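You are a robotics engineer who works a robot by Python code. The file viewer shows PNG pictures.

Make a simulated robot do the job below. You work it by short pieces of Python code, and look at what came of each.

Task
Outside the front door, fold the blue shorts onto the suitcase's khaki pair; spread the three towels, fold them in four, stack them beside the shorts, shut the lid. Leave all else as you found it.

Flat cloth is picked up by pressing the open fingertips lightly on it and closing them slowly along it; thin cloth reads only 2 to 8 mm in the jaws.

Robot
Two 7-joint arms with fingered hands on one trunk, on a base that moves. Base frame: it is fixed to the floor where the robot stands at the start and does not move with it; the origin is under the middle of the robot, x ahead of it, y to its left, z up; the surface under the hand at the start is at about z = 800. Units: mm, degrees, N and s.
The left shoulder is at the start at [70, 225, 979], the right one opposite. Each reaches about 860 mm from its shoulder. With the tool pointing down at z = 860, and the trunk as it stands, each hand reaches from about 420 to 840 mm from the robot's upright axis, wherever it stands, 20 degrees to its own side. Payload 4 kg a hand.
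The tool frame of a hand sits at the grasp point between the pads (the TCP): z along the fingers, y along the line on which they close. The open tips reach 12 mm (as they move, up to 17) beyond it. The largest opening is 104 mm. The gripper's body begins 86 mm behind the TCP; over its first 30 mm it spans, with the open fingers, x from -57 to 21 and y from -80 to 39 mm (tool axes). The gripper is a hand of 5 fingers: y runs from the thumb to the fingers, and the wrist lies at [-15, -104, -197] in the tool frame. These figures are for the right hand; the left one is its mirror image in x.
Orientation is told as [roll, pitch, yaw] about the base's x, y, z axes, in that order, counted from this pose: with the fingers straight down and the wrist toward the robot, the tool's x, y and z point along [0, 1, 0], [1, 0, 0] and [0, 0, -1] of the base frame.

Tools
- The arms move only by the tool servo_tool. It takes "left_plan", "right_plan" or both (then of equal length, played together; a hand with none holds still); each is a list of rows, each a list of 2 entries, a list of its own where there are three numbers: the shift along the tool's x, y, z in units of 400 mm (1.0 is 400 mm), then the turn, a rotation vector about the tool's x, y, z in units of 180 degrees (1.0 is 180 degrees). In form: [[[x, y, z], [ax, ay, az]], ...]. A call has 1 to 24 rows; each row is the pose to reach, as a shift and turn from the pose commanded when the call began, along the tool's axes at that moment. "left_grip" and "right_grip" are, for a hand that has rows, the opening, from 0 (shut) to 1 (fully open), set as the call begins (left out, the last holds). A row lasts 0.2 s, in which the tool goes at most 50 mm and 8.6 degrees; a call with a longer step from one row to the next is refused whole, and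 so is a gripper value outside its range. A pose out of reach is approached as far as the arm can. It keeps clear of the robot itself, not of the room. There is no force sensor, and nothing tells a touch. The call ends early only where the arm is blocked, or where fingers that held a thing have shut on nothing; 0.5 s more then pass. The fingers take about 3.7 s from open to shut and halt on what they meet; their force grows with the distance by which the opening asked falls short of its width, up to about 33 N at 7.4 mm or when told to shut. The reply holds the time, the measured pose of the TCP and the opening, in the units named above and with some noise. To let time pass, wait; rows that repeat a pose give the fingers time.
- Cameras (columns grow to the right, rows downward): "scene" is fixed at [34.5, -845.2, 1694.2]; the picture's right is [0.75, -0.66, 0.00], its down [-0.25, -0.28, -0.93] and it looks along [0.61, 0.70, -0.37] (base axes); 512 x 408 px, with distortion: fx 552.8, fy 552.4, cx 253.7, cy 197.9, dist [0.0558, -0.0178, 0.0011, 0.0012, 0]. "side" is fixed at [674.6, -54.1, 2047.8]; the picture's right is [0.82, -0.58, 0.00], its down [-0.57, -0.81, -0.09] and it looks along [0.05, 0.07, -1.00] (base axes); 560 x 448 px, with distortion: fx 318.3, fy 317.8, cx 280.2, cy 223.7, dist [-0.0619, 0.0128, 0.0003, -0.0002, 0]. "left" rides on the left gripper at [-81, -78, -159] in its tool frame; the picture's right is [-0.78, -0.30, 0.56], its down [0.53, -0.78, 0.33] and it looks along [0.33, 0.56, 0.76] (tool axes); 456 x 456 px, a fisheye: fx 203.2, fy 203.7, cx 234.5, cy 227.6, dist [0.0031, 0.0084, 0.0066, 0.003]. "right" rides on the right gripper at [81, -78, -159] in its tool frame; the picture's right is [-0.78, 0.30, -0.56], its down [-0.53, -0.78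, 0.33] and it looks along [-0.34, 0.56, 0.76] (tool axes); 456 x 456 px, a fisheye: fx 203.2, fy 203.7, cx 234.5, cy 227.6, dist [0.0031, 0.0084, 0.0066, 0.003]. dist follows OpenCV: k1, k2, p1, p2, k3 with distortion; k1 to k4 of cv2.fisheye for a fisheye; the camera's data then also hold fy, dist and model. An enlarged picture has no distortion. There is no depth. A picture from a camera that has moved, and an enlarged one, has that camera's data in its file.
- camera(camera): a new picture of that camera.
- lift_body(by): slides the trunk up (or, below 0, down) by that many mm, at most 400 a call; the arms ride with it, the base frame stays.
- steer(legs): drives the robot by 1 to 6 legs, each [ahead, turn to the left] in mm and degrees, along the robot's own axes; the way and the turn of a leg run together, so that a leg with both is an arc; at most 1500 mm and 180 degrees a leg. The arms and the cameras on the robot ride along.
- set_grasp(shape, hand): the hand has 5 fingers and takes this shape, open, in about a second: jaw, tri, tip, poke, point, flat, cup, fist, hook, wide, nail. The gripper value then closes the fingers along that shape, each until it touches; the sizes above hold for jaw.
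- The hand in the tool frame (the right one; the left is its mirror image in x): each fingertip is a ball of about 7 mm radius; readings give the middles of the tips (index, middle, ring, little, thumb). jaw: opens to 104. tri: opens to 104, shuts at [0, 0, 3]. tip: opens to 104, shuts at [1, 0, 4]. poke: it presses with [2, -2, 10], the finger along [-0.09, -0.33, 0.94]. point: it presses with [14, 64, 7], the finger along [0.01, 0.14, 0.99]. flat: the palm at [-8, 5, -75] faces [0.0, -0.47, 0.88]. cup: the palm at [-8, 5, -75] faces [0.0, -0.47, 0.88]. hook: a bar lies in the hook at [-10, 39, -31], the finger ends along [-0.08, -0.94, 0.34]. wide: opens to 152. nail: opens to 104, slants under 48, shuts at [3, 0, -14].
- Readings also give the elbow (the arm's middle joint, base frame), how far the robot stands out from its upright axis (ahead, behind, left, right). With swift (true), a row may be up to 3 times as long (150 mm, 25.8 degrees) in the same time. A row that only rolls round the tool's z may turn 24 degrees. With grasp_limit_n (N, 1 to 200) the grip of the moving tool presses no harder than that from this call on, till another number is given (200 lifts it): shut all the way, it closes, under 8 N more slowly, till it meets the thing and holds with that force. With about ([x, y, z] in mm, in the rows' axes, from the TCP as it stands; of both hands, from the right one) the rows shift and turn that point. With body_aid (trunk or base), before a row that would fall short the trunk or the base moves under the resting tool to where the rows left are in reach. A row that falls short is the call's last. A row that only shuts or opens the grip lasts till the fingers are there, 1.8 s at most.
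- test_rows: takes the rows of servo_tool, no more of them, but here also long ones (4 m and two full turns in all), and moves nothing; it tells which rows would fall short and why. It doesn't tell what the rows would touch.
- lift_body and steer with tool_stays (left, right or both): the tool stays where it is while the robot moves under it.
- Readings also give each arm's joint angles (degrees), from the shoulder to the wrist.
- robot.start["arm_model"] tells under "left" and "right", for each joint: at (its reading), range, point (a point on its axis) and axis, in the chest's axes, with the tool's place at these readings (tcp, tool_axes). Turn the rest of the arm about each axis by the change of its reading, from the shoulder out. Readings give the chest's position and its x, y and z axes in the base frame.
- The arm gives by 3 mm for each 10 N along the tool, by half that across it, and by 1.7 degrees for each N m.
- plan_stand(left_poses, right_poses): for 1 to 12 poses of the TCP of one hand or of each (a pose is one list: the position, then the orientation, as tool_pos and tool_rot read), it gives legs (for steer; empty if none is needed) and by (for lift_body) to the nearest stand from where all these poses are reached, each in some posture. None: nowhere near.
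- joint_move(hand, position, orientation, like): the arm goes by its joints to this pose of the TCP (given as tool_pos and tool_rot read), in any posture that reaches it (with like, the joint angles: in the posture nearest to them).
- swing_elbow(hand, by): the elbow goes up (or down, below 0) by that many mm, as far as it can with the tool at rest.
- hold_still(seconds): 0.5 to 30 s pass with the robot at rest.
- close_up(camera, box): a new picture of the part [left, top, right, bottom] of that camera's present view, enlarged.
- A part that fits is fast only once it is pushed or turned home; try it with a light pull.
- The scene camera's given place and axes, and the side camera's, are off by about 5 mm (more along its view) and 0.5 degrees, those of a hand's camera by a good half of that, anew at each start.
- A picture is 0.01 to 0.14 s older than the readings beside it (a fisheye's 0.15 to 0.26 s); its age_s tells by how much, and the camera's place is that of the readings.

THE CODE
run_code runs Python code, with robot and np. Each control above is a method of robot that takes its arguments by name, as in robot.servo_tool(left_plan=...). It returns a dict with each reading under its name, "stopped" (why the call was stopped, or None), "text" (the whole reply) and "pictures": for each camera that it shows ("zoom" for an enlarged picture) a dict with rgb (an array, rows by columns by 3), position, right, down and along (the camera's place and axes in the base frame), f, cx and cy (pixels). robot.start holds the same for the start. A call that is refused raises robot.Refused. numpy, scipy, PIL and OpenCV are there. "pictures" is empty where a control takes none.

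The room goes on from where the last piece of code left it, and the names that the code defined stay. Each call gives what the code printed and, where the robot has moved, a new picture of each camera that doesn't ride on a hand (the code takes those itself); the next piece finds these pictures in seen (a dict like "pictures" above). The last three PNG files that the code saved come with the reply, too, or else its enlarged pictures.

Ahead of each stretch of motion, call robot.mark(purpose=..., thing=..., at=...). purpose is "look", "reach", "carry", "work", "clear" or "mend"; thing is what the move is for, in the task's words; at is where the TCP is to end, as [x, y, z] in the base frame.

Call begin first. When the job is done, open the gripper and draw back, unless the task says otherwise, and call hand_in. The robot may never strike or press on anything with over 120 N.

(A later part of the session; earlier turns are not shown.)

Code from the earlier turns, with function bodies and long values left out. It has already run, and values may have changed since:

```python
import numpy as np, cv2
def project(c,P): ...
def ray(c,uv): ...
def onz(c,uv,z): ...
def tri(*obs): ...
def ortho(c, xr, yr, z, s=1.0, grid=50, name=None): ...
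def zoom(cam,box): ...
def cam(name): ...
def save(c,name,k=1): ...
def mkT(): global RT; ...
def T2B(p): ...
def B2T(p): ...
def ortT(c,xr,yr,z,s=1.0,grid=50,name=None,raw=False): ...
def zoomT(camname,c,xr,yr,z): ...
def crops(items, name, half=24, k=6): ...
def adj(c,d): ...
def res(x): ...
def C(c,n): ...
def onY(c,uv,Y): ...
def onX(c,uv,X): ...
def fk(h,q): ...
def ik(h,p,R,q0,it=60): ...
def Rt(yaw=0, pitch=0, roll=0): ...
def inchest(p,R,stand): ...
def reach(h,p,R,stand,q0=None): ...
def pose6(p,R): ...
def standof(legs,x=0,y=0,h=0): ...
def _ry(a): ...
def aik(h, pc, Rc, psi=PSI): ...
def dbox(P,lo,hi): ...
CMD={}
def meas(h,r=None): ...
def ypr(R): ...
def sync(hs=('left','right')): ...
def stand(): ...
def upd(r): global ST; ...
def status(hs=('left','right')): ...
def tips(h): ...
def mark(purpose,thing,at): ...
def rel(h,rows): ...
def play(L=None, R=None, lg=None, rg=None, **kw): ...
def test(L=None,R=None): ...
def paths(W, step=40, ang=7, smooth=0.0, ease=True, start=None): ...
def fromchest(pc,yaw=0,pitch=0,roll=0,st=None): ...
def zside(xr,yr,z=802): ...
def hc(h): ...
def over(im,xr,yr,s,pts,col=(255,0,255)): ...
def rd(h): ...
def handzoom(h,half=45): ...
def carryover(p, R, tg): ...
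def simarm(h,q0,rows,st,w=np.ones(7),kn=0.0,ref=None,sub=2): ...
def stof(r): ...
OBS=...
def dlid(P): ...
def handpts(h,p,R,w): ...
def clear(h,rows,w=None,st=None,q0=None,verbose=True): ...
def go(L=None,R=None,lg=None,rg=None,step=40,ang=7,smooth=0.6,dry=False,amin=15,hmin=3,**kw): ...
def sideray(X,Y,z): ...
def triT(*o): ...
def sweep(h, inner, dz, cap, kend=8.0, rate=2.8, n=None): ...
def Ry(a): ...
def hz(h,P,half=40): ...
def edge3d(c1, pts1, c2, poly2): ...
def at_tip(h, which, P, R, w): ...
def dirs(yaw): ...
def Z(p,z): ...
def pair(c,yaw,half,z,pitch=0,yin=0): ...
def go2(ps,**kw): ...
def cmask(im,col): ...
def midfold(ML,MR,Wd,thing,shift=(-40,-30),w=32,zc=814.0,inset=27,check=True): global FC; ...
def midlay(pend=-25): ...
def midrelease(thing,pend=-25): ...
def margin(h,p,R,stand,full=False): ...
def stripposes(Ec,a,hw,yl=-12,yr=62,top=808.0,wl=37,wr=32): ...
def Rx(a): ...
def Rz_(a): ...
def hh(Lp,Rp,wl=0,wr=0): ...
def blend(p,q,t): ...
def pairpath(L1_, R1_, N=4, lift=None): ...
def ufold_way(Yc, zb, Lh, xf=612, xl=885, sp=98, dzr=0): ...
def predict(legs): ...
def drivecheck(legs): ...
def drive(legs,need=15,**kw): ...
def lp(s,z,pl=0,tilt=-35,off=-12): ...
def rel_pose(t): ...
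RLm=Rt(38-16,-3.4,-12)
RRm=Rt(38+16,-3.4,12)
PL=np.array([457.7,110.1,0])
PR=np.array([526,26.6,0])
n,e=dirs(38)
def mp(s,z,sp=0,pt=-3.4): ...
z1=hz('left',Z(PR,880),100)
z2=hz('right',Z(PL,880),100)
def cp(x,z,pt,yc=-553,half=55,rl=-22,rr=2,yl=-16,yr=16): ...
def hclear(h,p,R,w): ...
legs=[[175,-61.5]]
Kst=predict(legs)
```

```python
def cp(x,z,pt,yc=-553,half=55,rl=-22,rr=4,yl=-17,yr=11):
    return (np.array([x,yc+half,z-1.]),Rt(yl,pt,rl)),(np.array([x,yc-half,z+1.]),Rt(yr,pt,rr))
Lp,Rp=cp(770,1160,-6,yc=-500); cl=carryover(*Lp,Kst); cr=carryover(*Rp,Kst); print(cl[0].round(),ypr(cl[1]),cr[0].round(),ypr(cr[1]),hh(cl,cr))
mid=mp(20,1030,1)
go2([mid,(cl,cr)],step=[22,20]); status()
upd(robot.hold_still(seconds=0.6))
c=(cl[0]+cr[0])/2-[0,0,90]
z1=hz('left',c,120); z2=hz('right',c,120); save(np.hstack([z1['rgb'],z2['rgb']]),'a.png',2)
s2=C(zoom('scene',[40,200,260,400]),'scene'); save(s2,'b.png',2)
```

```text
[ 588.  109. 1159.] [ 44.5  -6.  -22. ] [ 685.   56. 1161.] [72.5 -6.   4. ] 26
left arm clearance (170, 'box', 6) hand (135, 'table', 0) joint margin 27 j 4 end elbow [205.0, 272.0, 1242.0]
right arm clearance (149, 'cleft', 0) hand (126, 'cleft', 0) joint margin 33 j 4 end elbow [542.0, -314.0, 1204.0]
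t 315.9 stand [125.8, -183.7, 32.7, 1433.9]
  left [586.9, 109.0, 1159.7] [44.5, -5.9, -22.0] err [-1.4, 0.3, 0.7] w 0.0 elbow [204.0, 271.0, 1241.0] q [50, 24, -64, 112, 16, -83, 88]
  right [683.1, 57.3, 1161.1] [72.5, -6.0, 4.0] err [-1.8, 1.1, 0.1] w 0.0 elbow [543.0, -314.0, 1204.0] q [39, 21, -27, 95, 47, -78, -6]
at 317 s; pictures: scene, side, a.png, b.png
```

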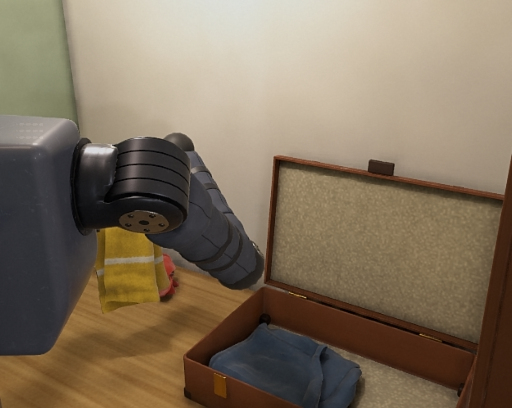

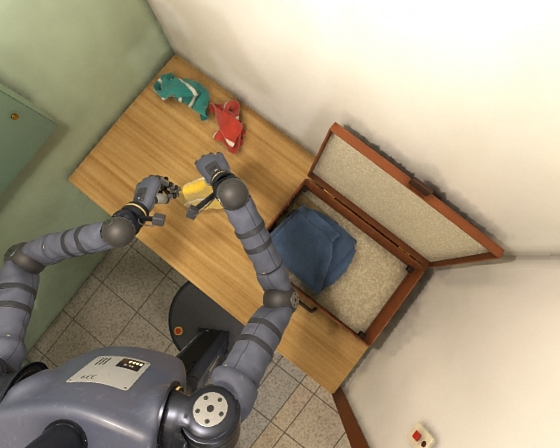

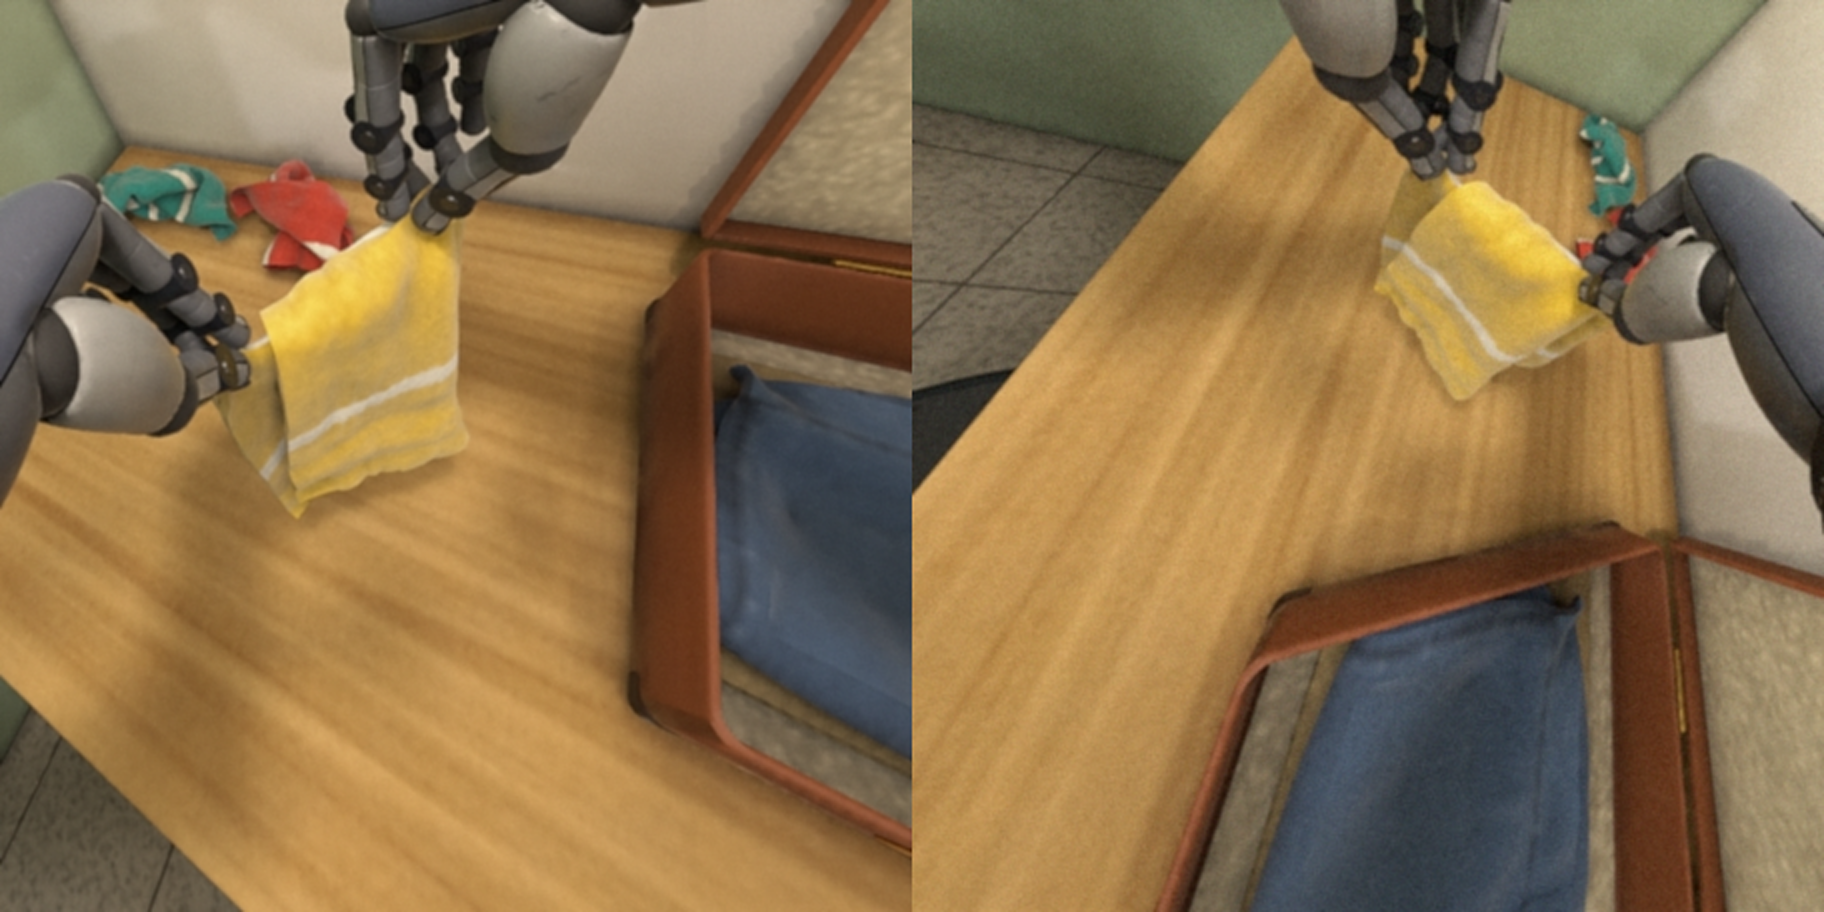

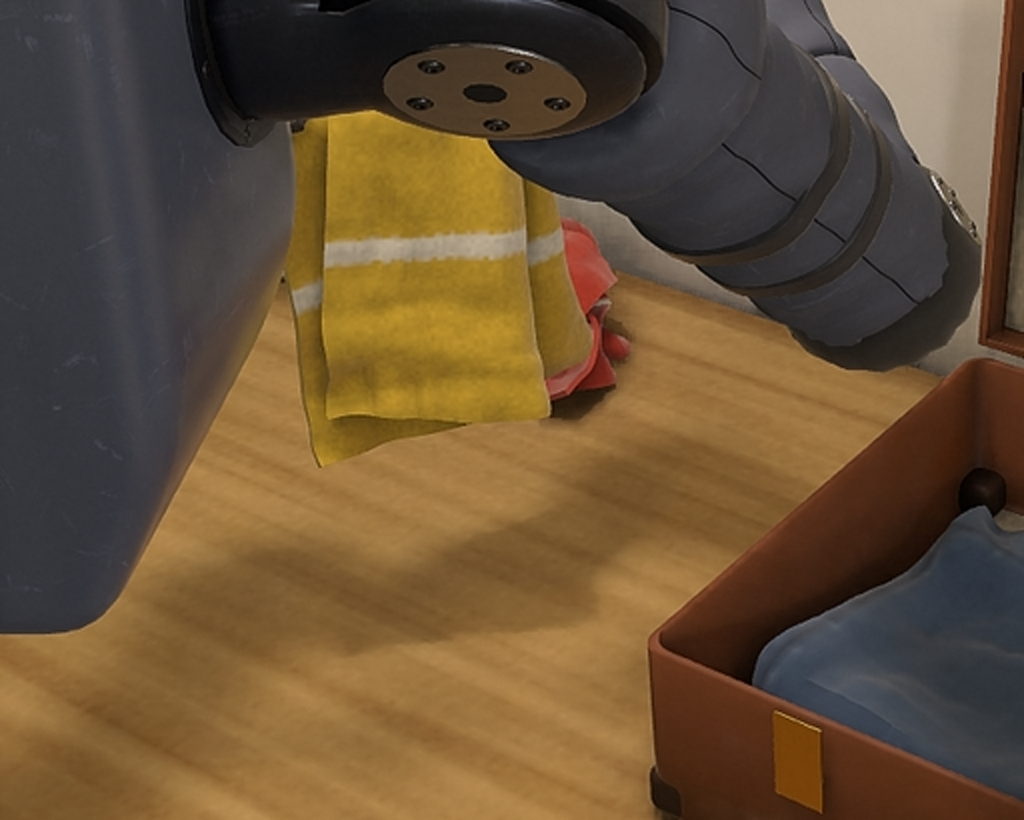

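```python
mark('carry','yellow towel',(665,-608,833))
drive([[178,-61.5]]); status()
Lp,Rp=cp(858,1075,-12)
go2([(Lp,Rp)],step=18,dry=True)
s1=zside((550,950),(-720,-400),900); save(s1,'a.png')
```

```text
drive ends [295.0, -178.0, -29.0, 1434.0] clearance {'left': (137, 0, np.float64(0.9)), 'right': (83, 0, np.float64(1.0))}
t 321.1 stand [293.4, -179.3, -29.4, 1433.9]
  left [767.8, -450.0, 1159.1] [-17.7, -5.9, -22.0] err [0.0, 0.0, 0.0] w 0.0 elbow [733.0, -34.0, 1240.0] q [50, 24, -64, 112, 16, -83, 88]
  right [767.4, -559.1, 1160.5] [10.4, -6.1, 4.1] err [0.0, 0.0, 0.0] w 0.0 elbow [373.0, -607.0, 1203.0] q [39, 21, -27, 95, 47, -78, -6]
left arm clearance (170, 'lid', 8) hand (45, 'lid', 8) joint margin 34 j 6 end elbow [720.0, -64.0, 1228.0]
right arm clearance (27, 'wallR', 8) hand (54, 'wallR', 8) joint margin 35 j 2 end elbow [424.0, -583.0, 1218.0]
ok 9 rows
at 321 s; pictures: scene, side, a.png
```

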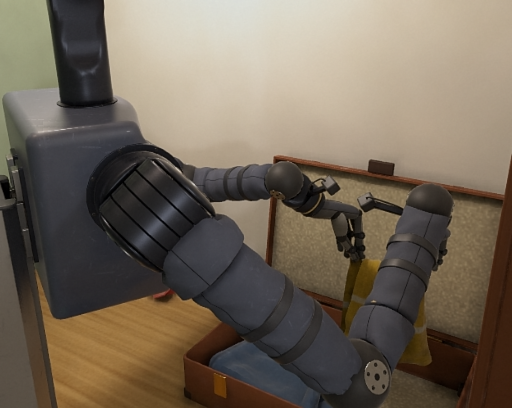

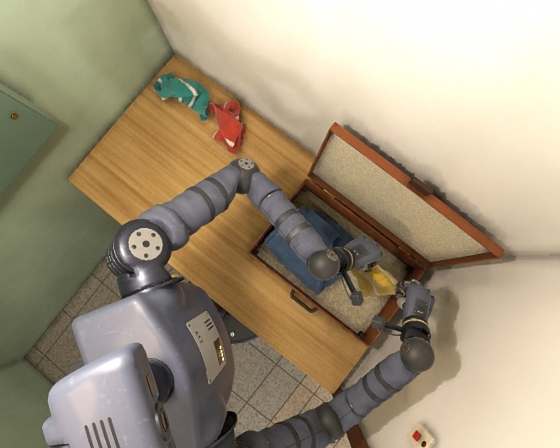

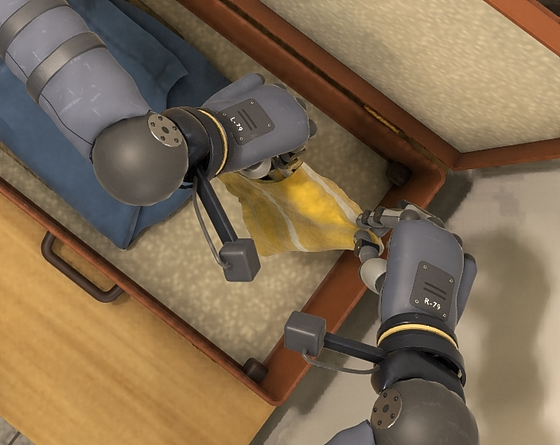

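```python
go2([cp(835,1135,-10),cp(855,1062,-12)],step=16); status()
upd(robot.hold_still(seconds=0.5))
c=np.array([850,-553,900.])
z1=hz('left',c,100); z2=hz('right',c,100); save(np.hstack([z1['rgb'],z2['rgb']]),'b.png',2)
s1=zside((600,950),(-720,-420),830); save(s1,'a.png',2)
```

```text
left arm clearance (171, 'lid', 11) hand (45, 'lid', 11) joint margin 33 j 6 end elbow [715.0, -65.0, 1223.0]
right arm clearance (27, 'wallR', 11) hand (54, 'wallR', 8) joint margin 35 j 2 end elbow [422.0, -580.0, 1214.0]
t 324.3 stand [293.6, -178.8, -29.5, 1433.9]
  left [854.8, -497.5, 1061.1] [-16.8, -11.9, -22.0] err [-0.2, 0.5, 0.1] w 0.0 elbow [715.0, -65.0, 1223.0] q [48, 18, -68, 83, 5, -58, 88]
  right [855.1, -607.8, 1062.7] [11.0, -11.9, 3.9] err [0.1, 0.2, -0.3] w 0.0 elbow [422.0, -580.0, 1214.0] q [44, 12, -27, 59, 53, -55, -31]
at 326 s; pictures: scene, side, b.png, a.png
```

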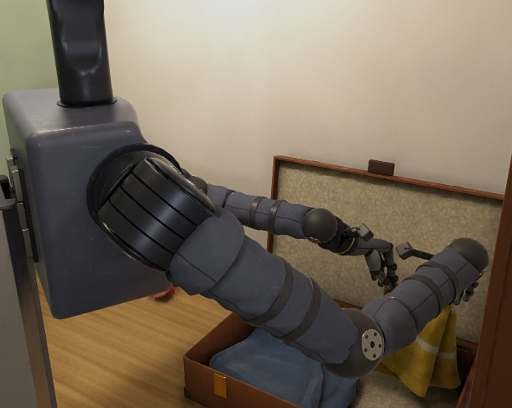

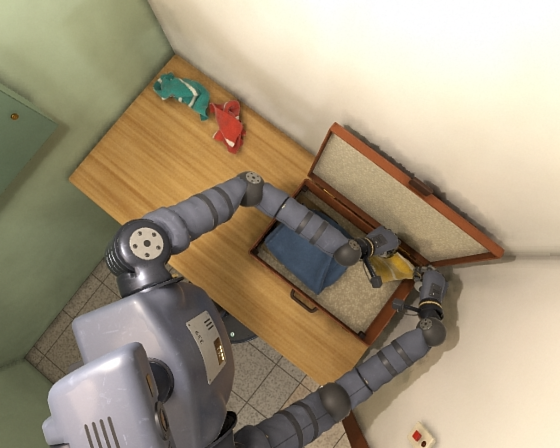

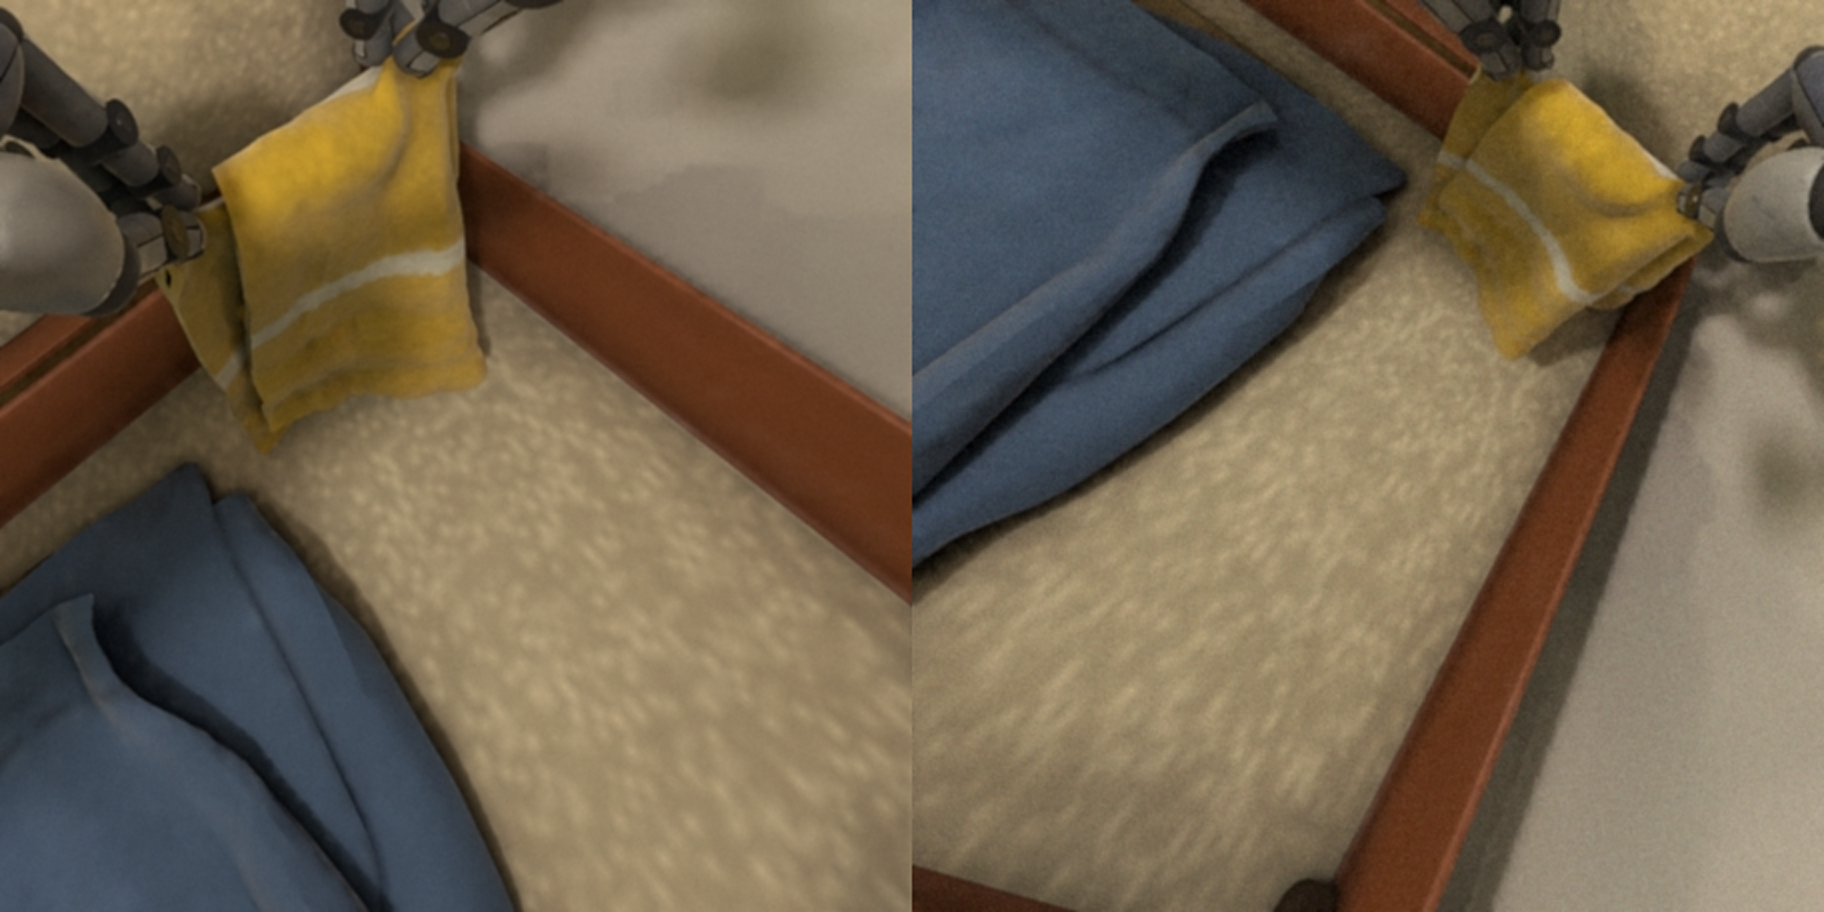

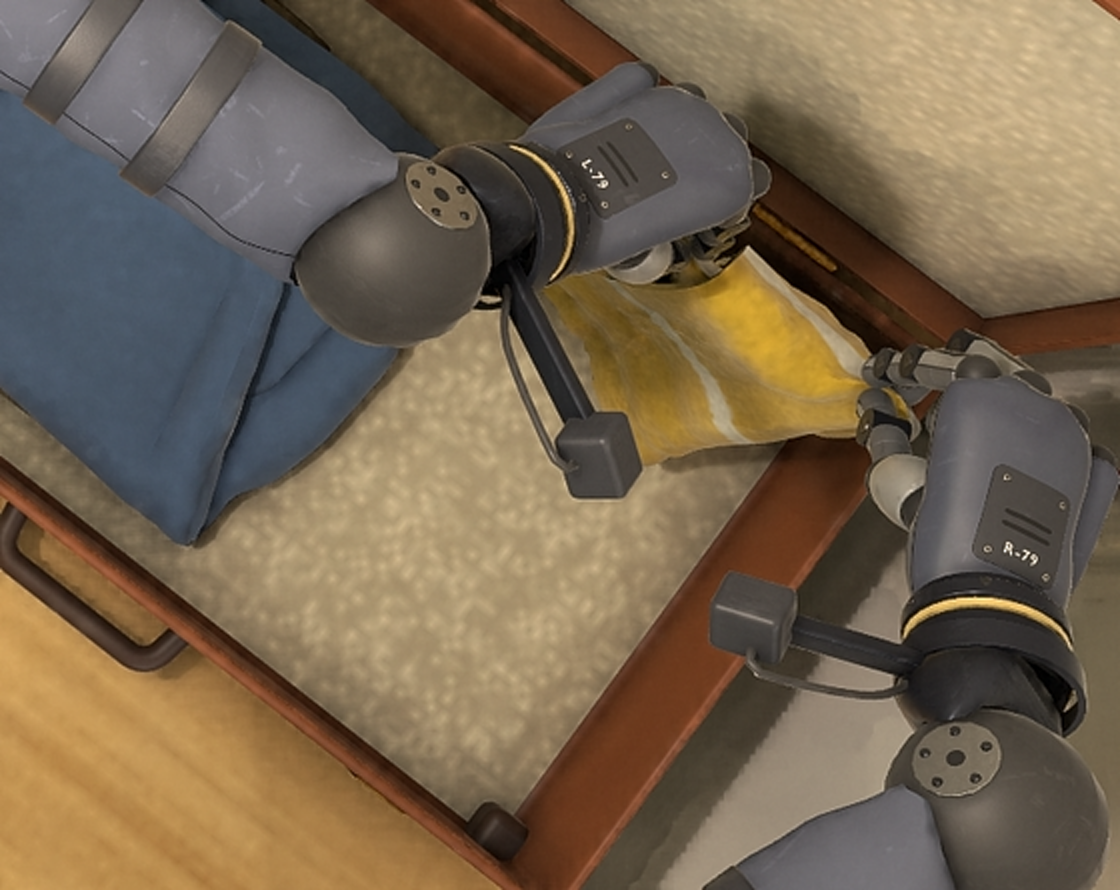

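```python
print('fold corner near',triT((z1,(242,191)),(z2,(300.5,178))))
print('free corner near',triT((z1,(131,225)),(z2,(255,111))))
print(B2T(onz(z1,(95,232),812)) if True else '')
s2=C(zoom('scene',[340,270,480,408]),'scene'); save(s2,'b.png',2)
```

```text
fold corner near (array([ 786.7, -601.9,  849.1]), array([0.3, 0.3]))
free corner near (array([ 831.6, -480.5,  837.2]), array([3., 3.]))
[ 860.99780794 -437.84445821  812.        ]
at 326 s; pictures: b.png
```

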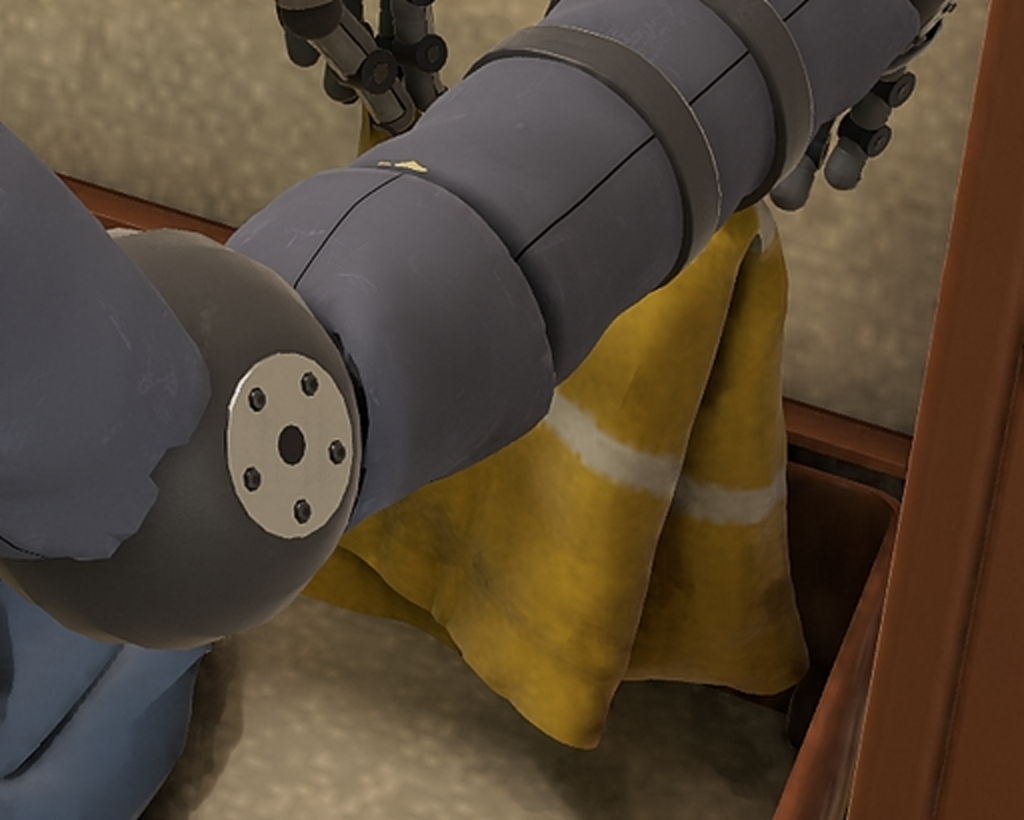

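```python
def cq(x,z,tilt,yc=-553,half=56):
    (a,A),(b,B)=cp(x,z,-12,yc=yc,half=half); return (a,Ry(tilt)@A),(b,Ry(tilt)@B)
Lp,Rp=cq(897,1050,-27); print(hh(Lp,Rp),hclear('left',*Lp,0),hclear('right',*Rp,0))
go2([(Lp,Rp)],step=10,ang=5); status()
c=np.array([860,-553,890.])
z1=hz('left',c,100); z2=hz('right',c,100); save(np.hstack([z1['rgb'],z2['rgb']]),'a.png',2)
s2=C(zoom('scene',[340,270,480,408]),'scene'); save(s2,'b.png',2)
```

```text
36 {'front': 249, 'back': 127, 'cright': 215, 'wallR': 232, 'lid': 21} {'front': 236, 'back': 129, 'cright': 144, 'wallR': 53, 'lid': 31}
left arm clearance (170, 'lid', 6) hand (21, 'lid', 6) joint margin 38 j 2 end elbow [696.0, -72.0, 1203.0]
right arm clearance (26, 'wallR', 6) hand (31, 'lid', 6) joint margin 29 j 2 end elbow [419.0, -540.0, 1186.0]
t 328.1 stand [293.8, -178.8, -29.5, 1433.3]
  left [896.5, -496.8, 1049.1] [-21.3, -37.7, -12.6] err [-0.5, 0.2, 0.1] w 0.0 elbow [696.0, -69.0, 1203.0] q [44, 15, -73, 74, -33, -53, 102]
  right [897.2, -608.7, 1051.0] [13.6, -38.4, -2.6] err [0.2, 0.3, 0.0] w 0.0 elbow [417.0, -540.0, 1184.0] q [37, 6, -14, 50, 84, -35, -79]
at 329 s; pictures: scene, side, a.png, b.png
```

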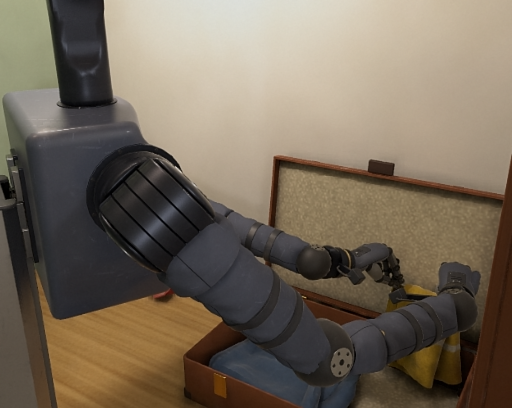

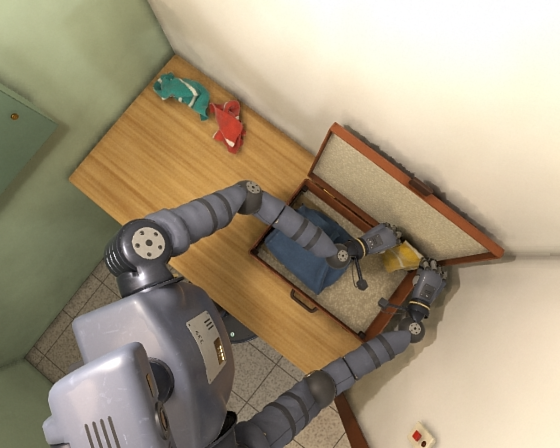

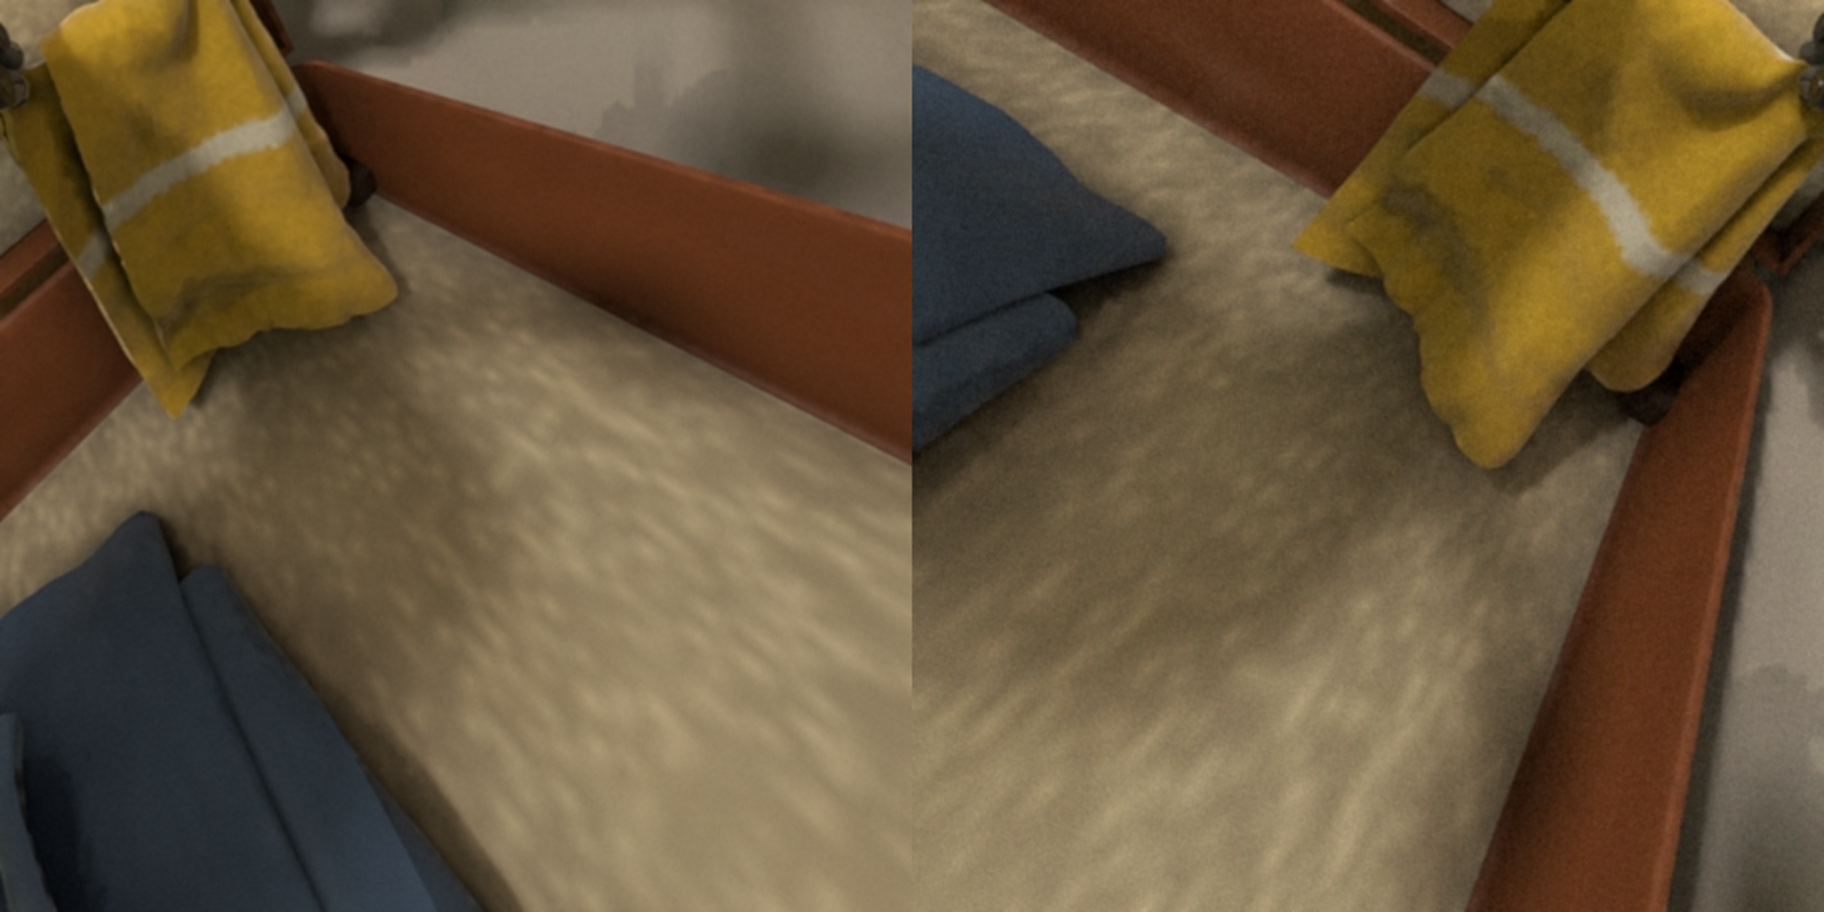

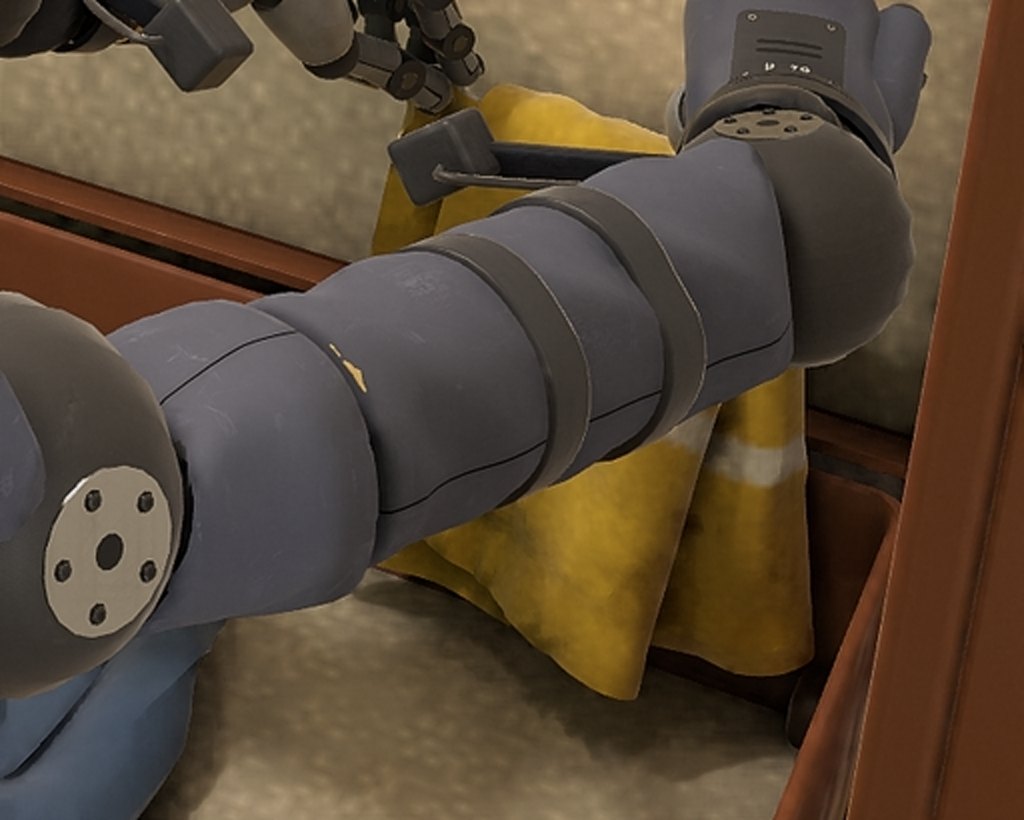

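```python
print('fold corner near',triT((z1,(198,149)),(z2,(289,233))))
print('free corner near inner',triT((z1,(88,208)),(z2,(191,122))))
print('free corner near outer',triT((z1,(88,186)),(z2,(218,115))))
print('fold corner far',triT((z1,(173,98)),(z2,(358,195))))
```

```text
fold corner near (array([ 833.6, -602.3,  845.8]), array([2.1, 2.1]))
free corner near inner (array([ 862.5, -478.6,  845.6]), array([2., 2.]))
free corner near outer (array([ 868.6, -491.1,  859.4]), array([2.1, 2.1]))
fold corner far (array([ 887.4, -648.9,  829.6]), array([2.8, 2.8]))
at 329 s; pictures: none, as the robot has not moved
```

```python
path=[cq(890,1012,-27),cq(835,1014,-25),cq(790,1006,-21),cq(740,984,-14),cq(698,952,-5),cq(668,912,3),cq(655,872,8),cq(652,841,9)]
for P_ in path[-4:]: print(hclear('left',*P_[0],0)['front'],hclear('right',*P_[1],0),hh(*P_))
go2(path,step=[10,14,16,16,16,15,13,10],ang=5,smooth=0.4); status()
c=np.array([740,-553,820.])
z1=hz('left',c,110); z2=hz('right',c,110); save(np.hstack([z1['rgb'],z2['rgb']]),'b.png',2)
s1=zside((560,930),(-700,-400),820); ortT(s1,(560,930),(-700,-400),820,s=2.4,name='a.png')
```

```text
102 {'front': 100, 'back': 192, 'cright': 54, 'wallR': 53, 'lid': 197} 36
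60 {'front': 58, 'back': 198, 'cright': 23, 'wallR': 53, 'lid': 211} 36
41 {'front': 39, 'back': 202, 'cright': 14, 'wallR': 53, 'lid': 215} 36
16 {'front': 21, 'back': 204, 'cright': 10, 'wallR': 53, 'lid': 218} 36
left arm clearance (42, 'front', 28) hand (16, 'front', 28) joint margin 26 j 2 end elbow [583.0, -89.0, 1133.0]
right arm clearance (26, 'wallR', 28) hand (10, 'cright', 28) joint margin 27 j 2 end elbow [275.0, -555.0, 1138.0]
t 335.9 stand [293.3, -178.4, -29.5, 1434.0]
  left [652.3, -496.6, 840.1] [-16.5, -3.6, -24.9] err [0.3, 0.4, 0.1] w 0.0 elbow [578.0, -88.0, 1132.0] q [23, 2, -74, 64, -25, -47, 112]
  right [652.0, -608.6, 843.0] [10.7, -3.3, 5.6] err [0.0, 0.4, 1.0] w 0.0 elbow [275.0, -554.0, 1138.0] q [15, 21, -21, 64, 60, -45, -48]
at 337 s; pictures: scene, side, b.png, a.png
```

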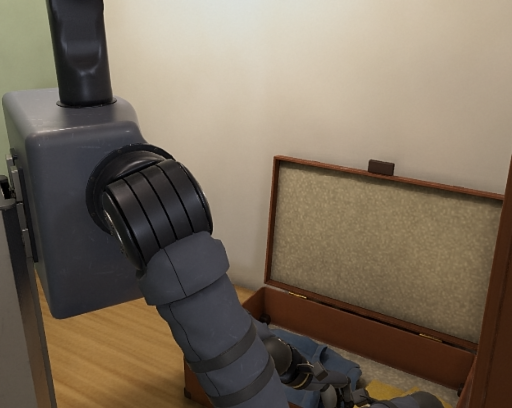

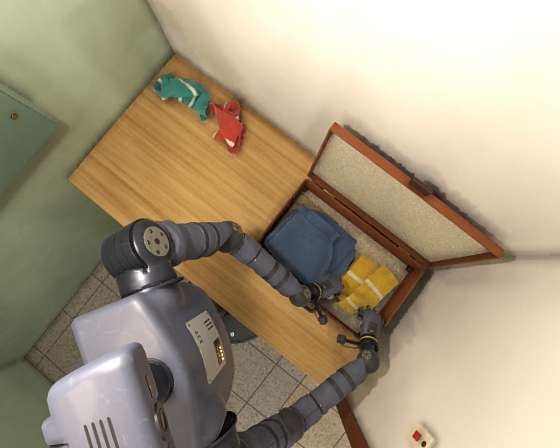

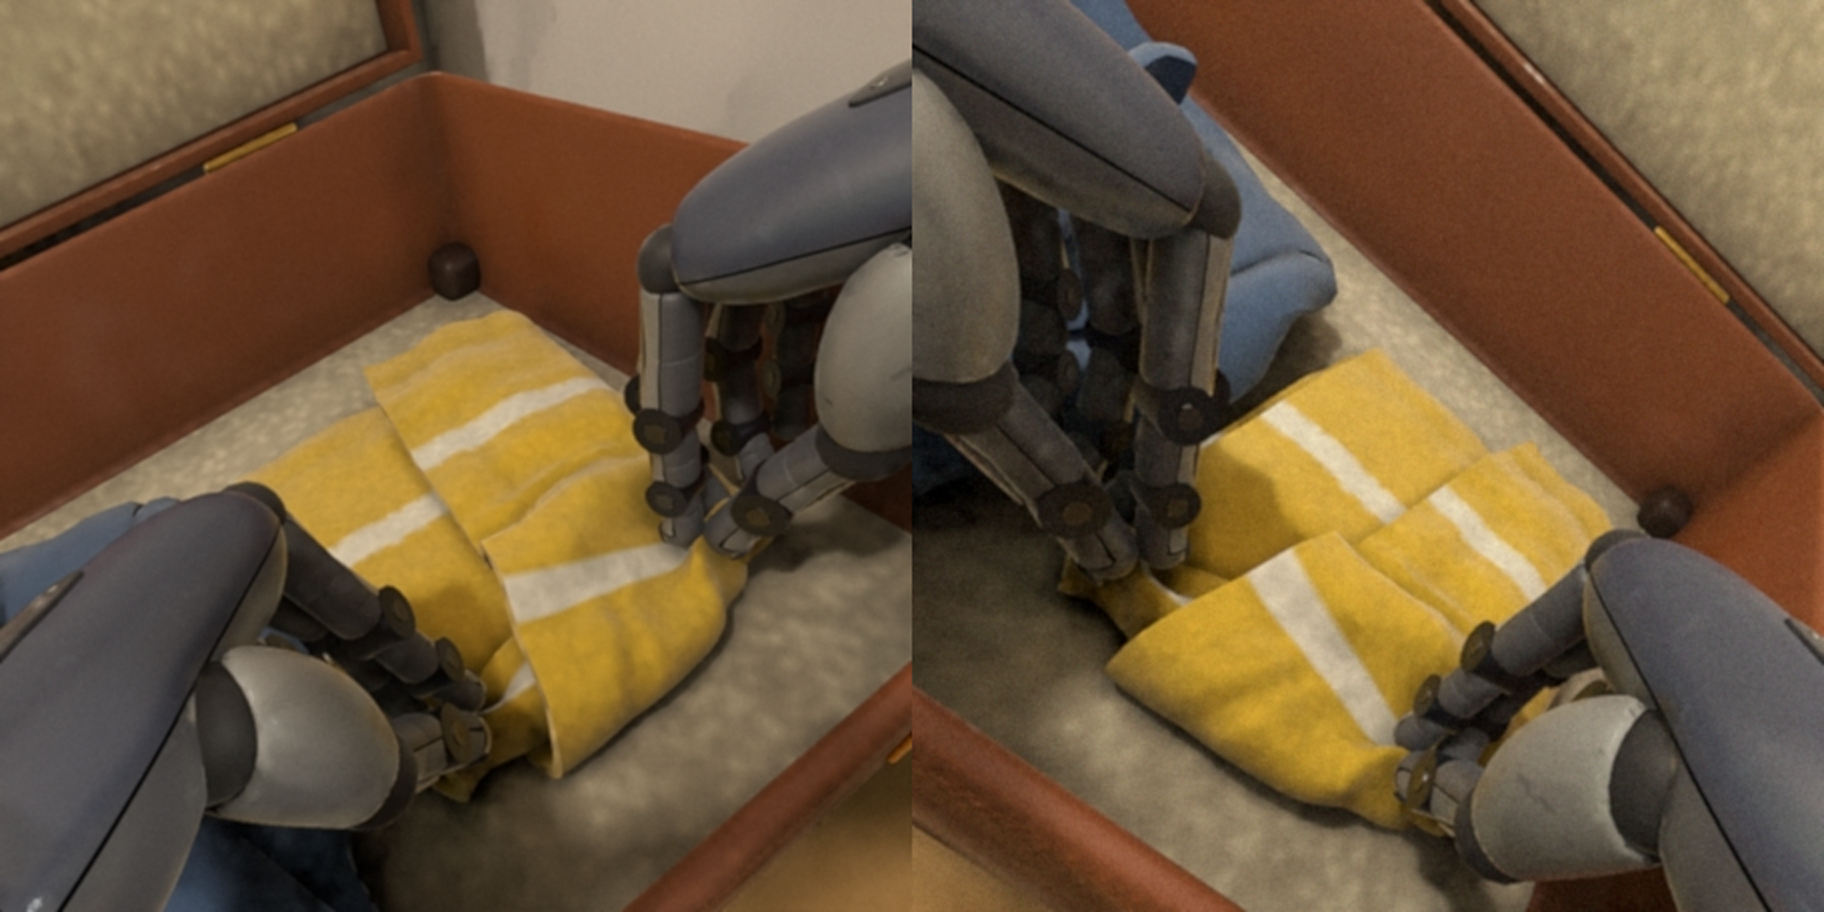

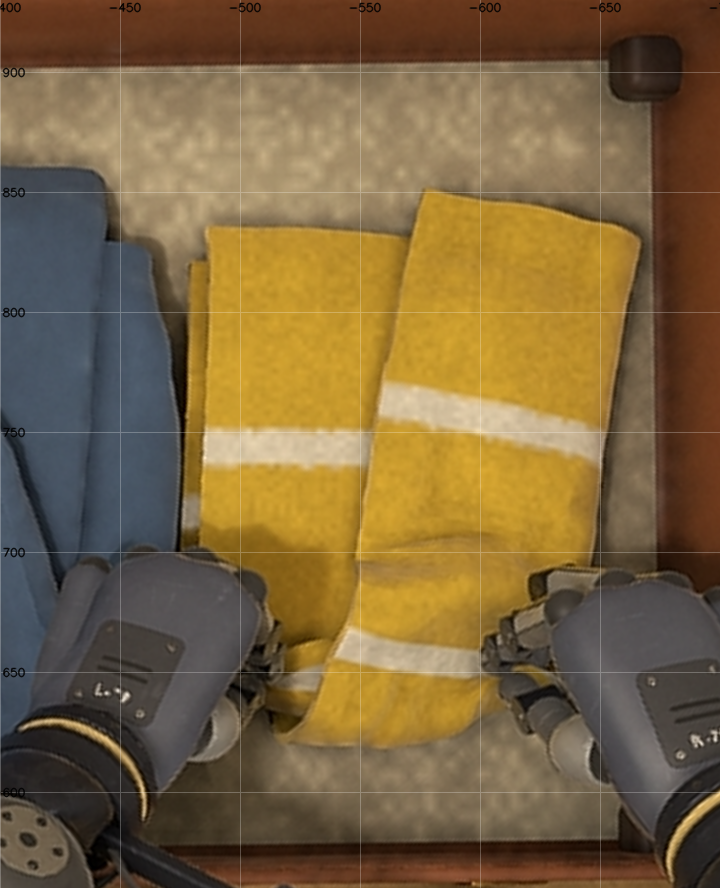

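```python
mark('clear','yellow towel',(760,-585,990))
Lp,Rp=CMD['left'],CMD['right']
rows=[((Lp[0]+[0.5*i,0,0.8*i],Lp[1]),(Rp[0]+[0.5*i,0.3*i,0.8*i],Rp[1])) for i in range(1,6)]
play([r[0] for r in rows],[r[1] for r in rows],lg=26,rg=26)
go(L=[(Lp[0]+[4,0,35],Lp[1]),(np.array([670,-450,960.]),Rt(-20,-3,-15)),(np.array([690,-370,1040.]),Rt(-25,-3,-10))],
   R=[(Rp[0]+[4,3,35],Rp[1]),(np.array([700,-598,950.]),Rt(10,-3,4)),(np.array([785,-585,1000.]),Rt(8,-3,2))],step=[13,30,34]); status()
st=stand(); st2=(st[0],st[1],st[2],st[3]-95)
print(margin('right',np.array([808,-588,830.]),Rt(8,-1,0),st2,True),margin('right',np.array([800,-522,835.]),Rt(8,-1,0),st2,True))
clear('left',[(CMD['left'][0]-[0,0,95],CMD['left'][1])],st=st2); clear('right',[(CMD['right'][0]-[0,0,95],CMD['right'][1])],st=st2)
c=np.array([740,-553,820.])
z1=hz('left',c,100); z2=hz('right',c,120); save(np.hstack([z1['rgb'],z2['rgb']]),'b.png',2)
s1=zside((560,930),(-700,-400),820); ortT(s1,(560,930),(-700,-400),820,s=2.4,name='a.png')
```

```text
left arm clearance (52, 'front', 0) hand (25, 'front', 0) joint margin 26 j 4 end elbow [682.0, 22.0, 1188.0]
right arm clearance (27, 'wallR', 0) hand (16, 'cright', 0) joint margin 37 j 2 end elbow [371.0, -561.0, 1170.0]
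t 341.5 stand [293.4, -178.6, -29.5, 1434.3]
  left [690.2, -369.2, 1039.9] [-25.1, -3.2, -9.9] err [0.2, 0.8, -0.1] w 27.6 elbow [681.0, 22.0, 1188.0] q [33, 28, -72, 118, 3, -84, 83]
  right [784.9, -584.8, 1000.4] [7.9, -3.0, 2.1] err [-0.1, 0.2, 0.4] w 25.4 elbow [370.0, -562.0, 1170.0] q [32, 14, -26, 73, 40, -60, -20]
(23.3, {'q': [41.0, 14.0, -46.0, 51.0, 50.0, -42.0, -20.0], 'psi': 45, 'ok': [-5.0, 135.0], 'E': [406.0, -576.0, 1104.0], 'd': 594, 'cm': 128, 'rm': 72}) (28.9, {'q': [46.0, 19.0, -71.0, 63.0, 47.0, -37.0, 8.0], 'psi': 65, 'ok': [0.0, 135.0], 'E': [404.0, -603.0, 1125.0], 'd': 565, 'cm': 154, 'rm': 87})
left arm clearance (148, 'cleft', 0) hand (92, 'front', 0) joint margin 26 j 4 end elbow [681.0, 22.0, 1093.0]
right arm clearance (67, 'wallR', 0) hand (46, 'cright', 0) joint margin 37 j 2 end elbow [371.0, -562.0, 1075.0]
at 342 s; pictures: scene, side, b.png, a.png
```

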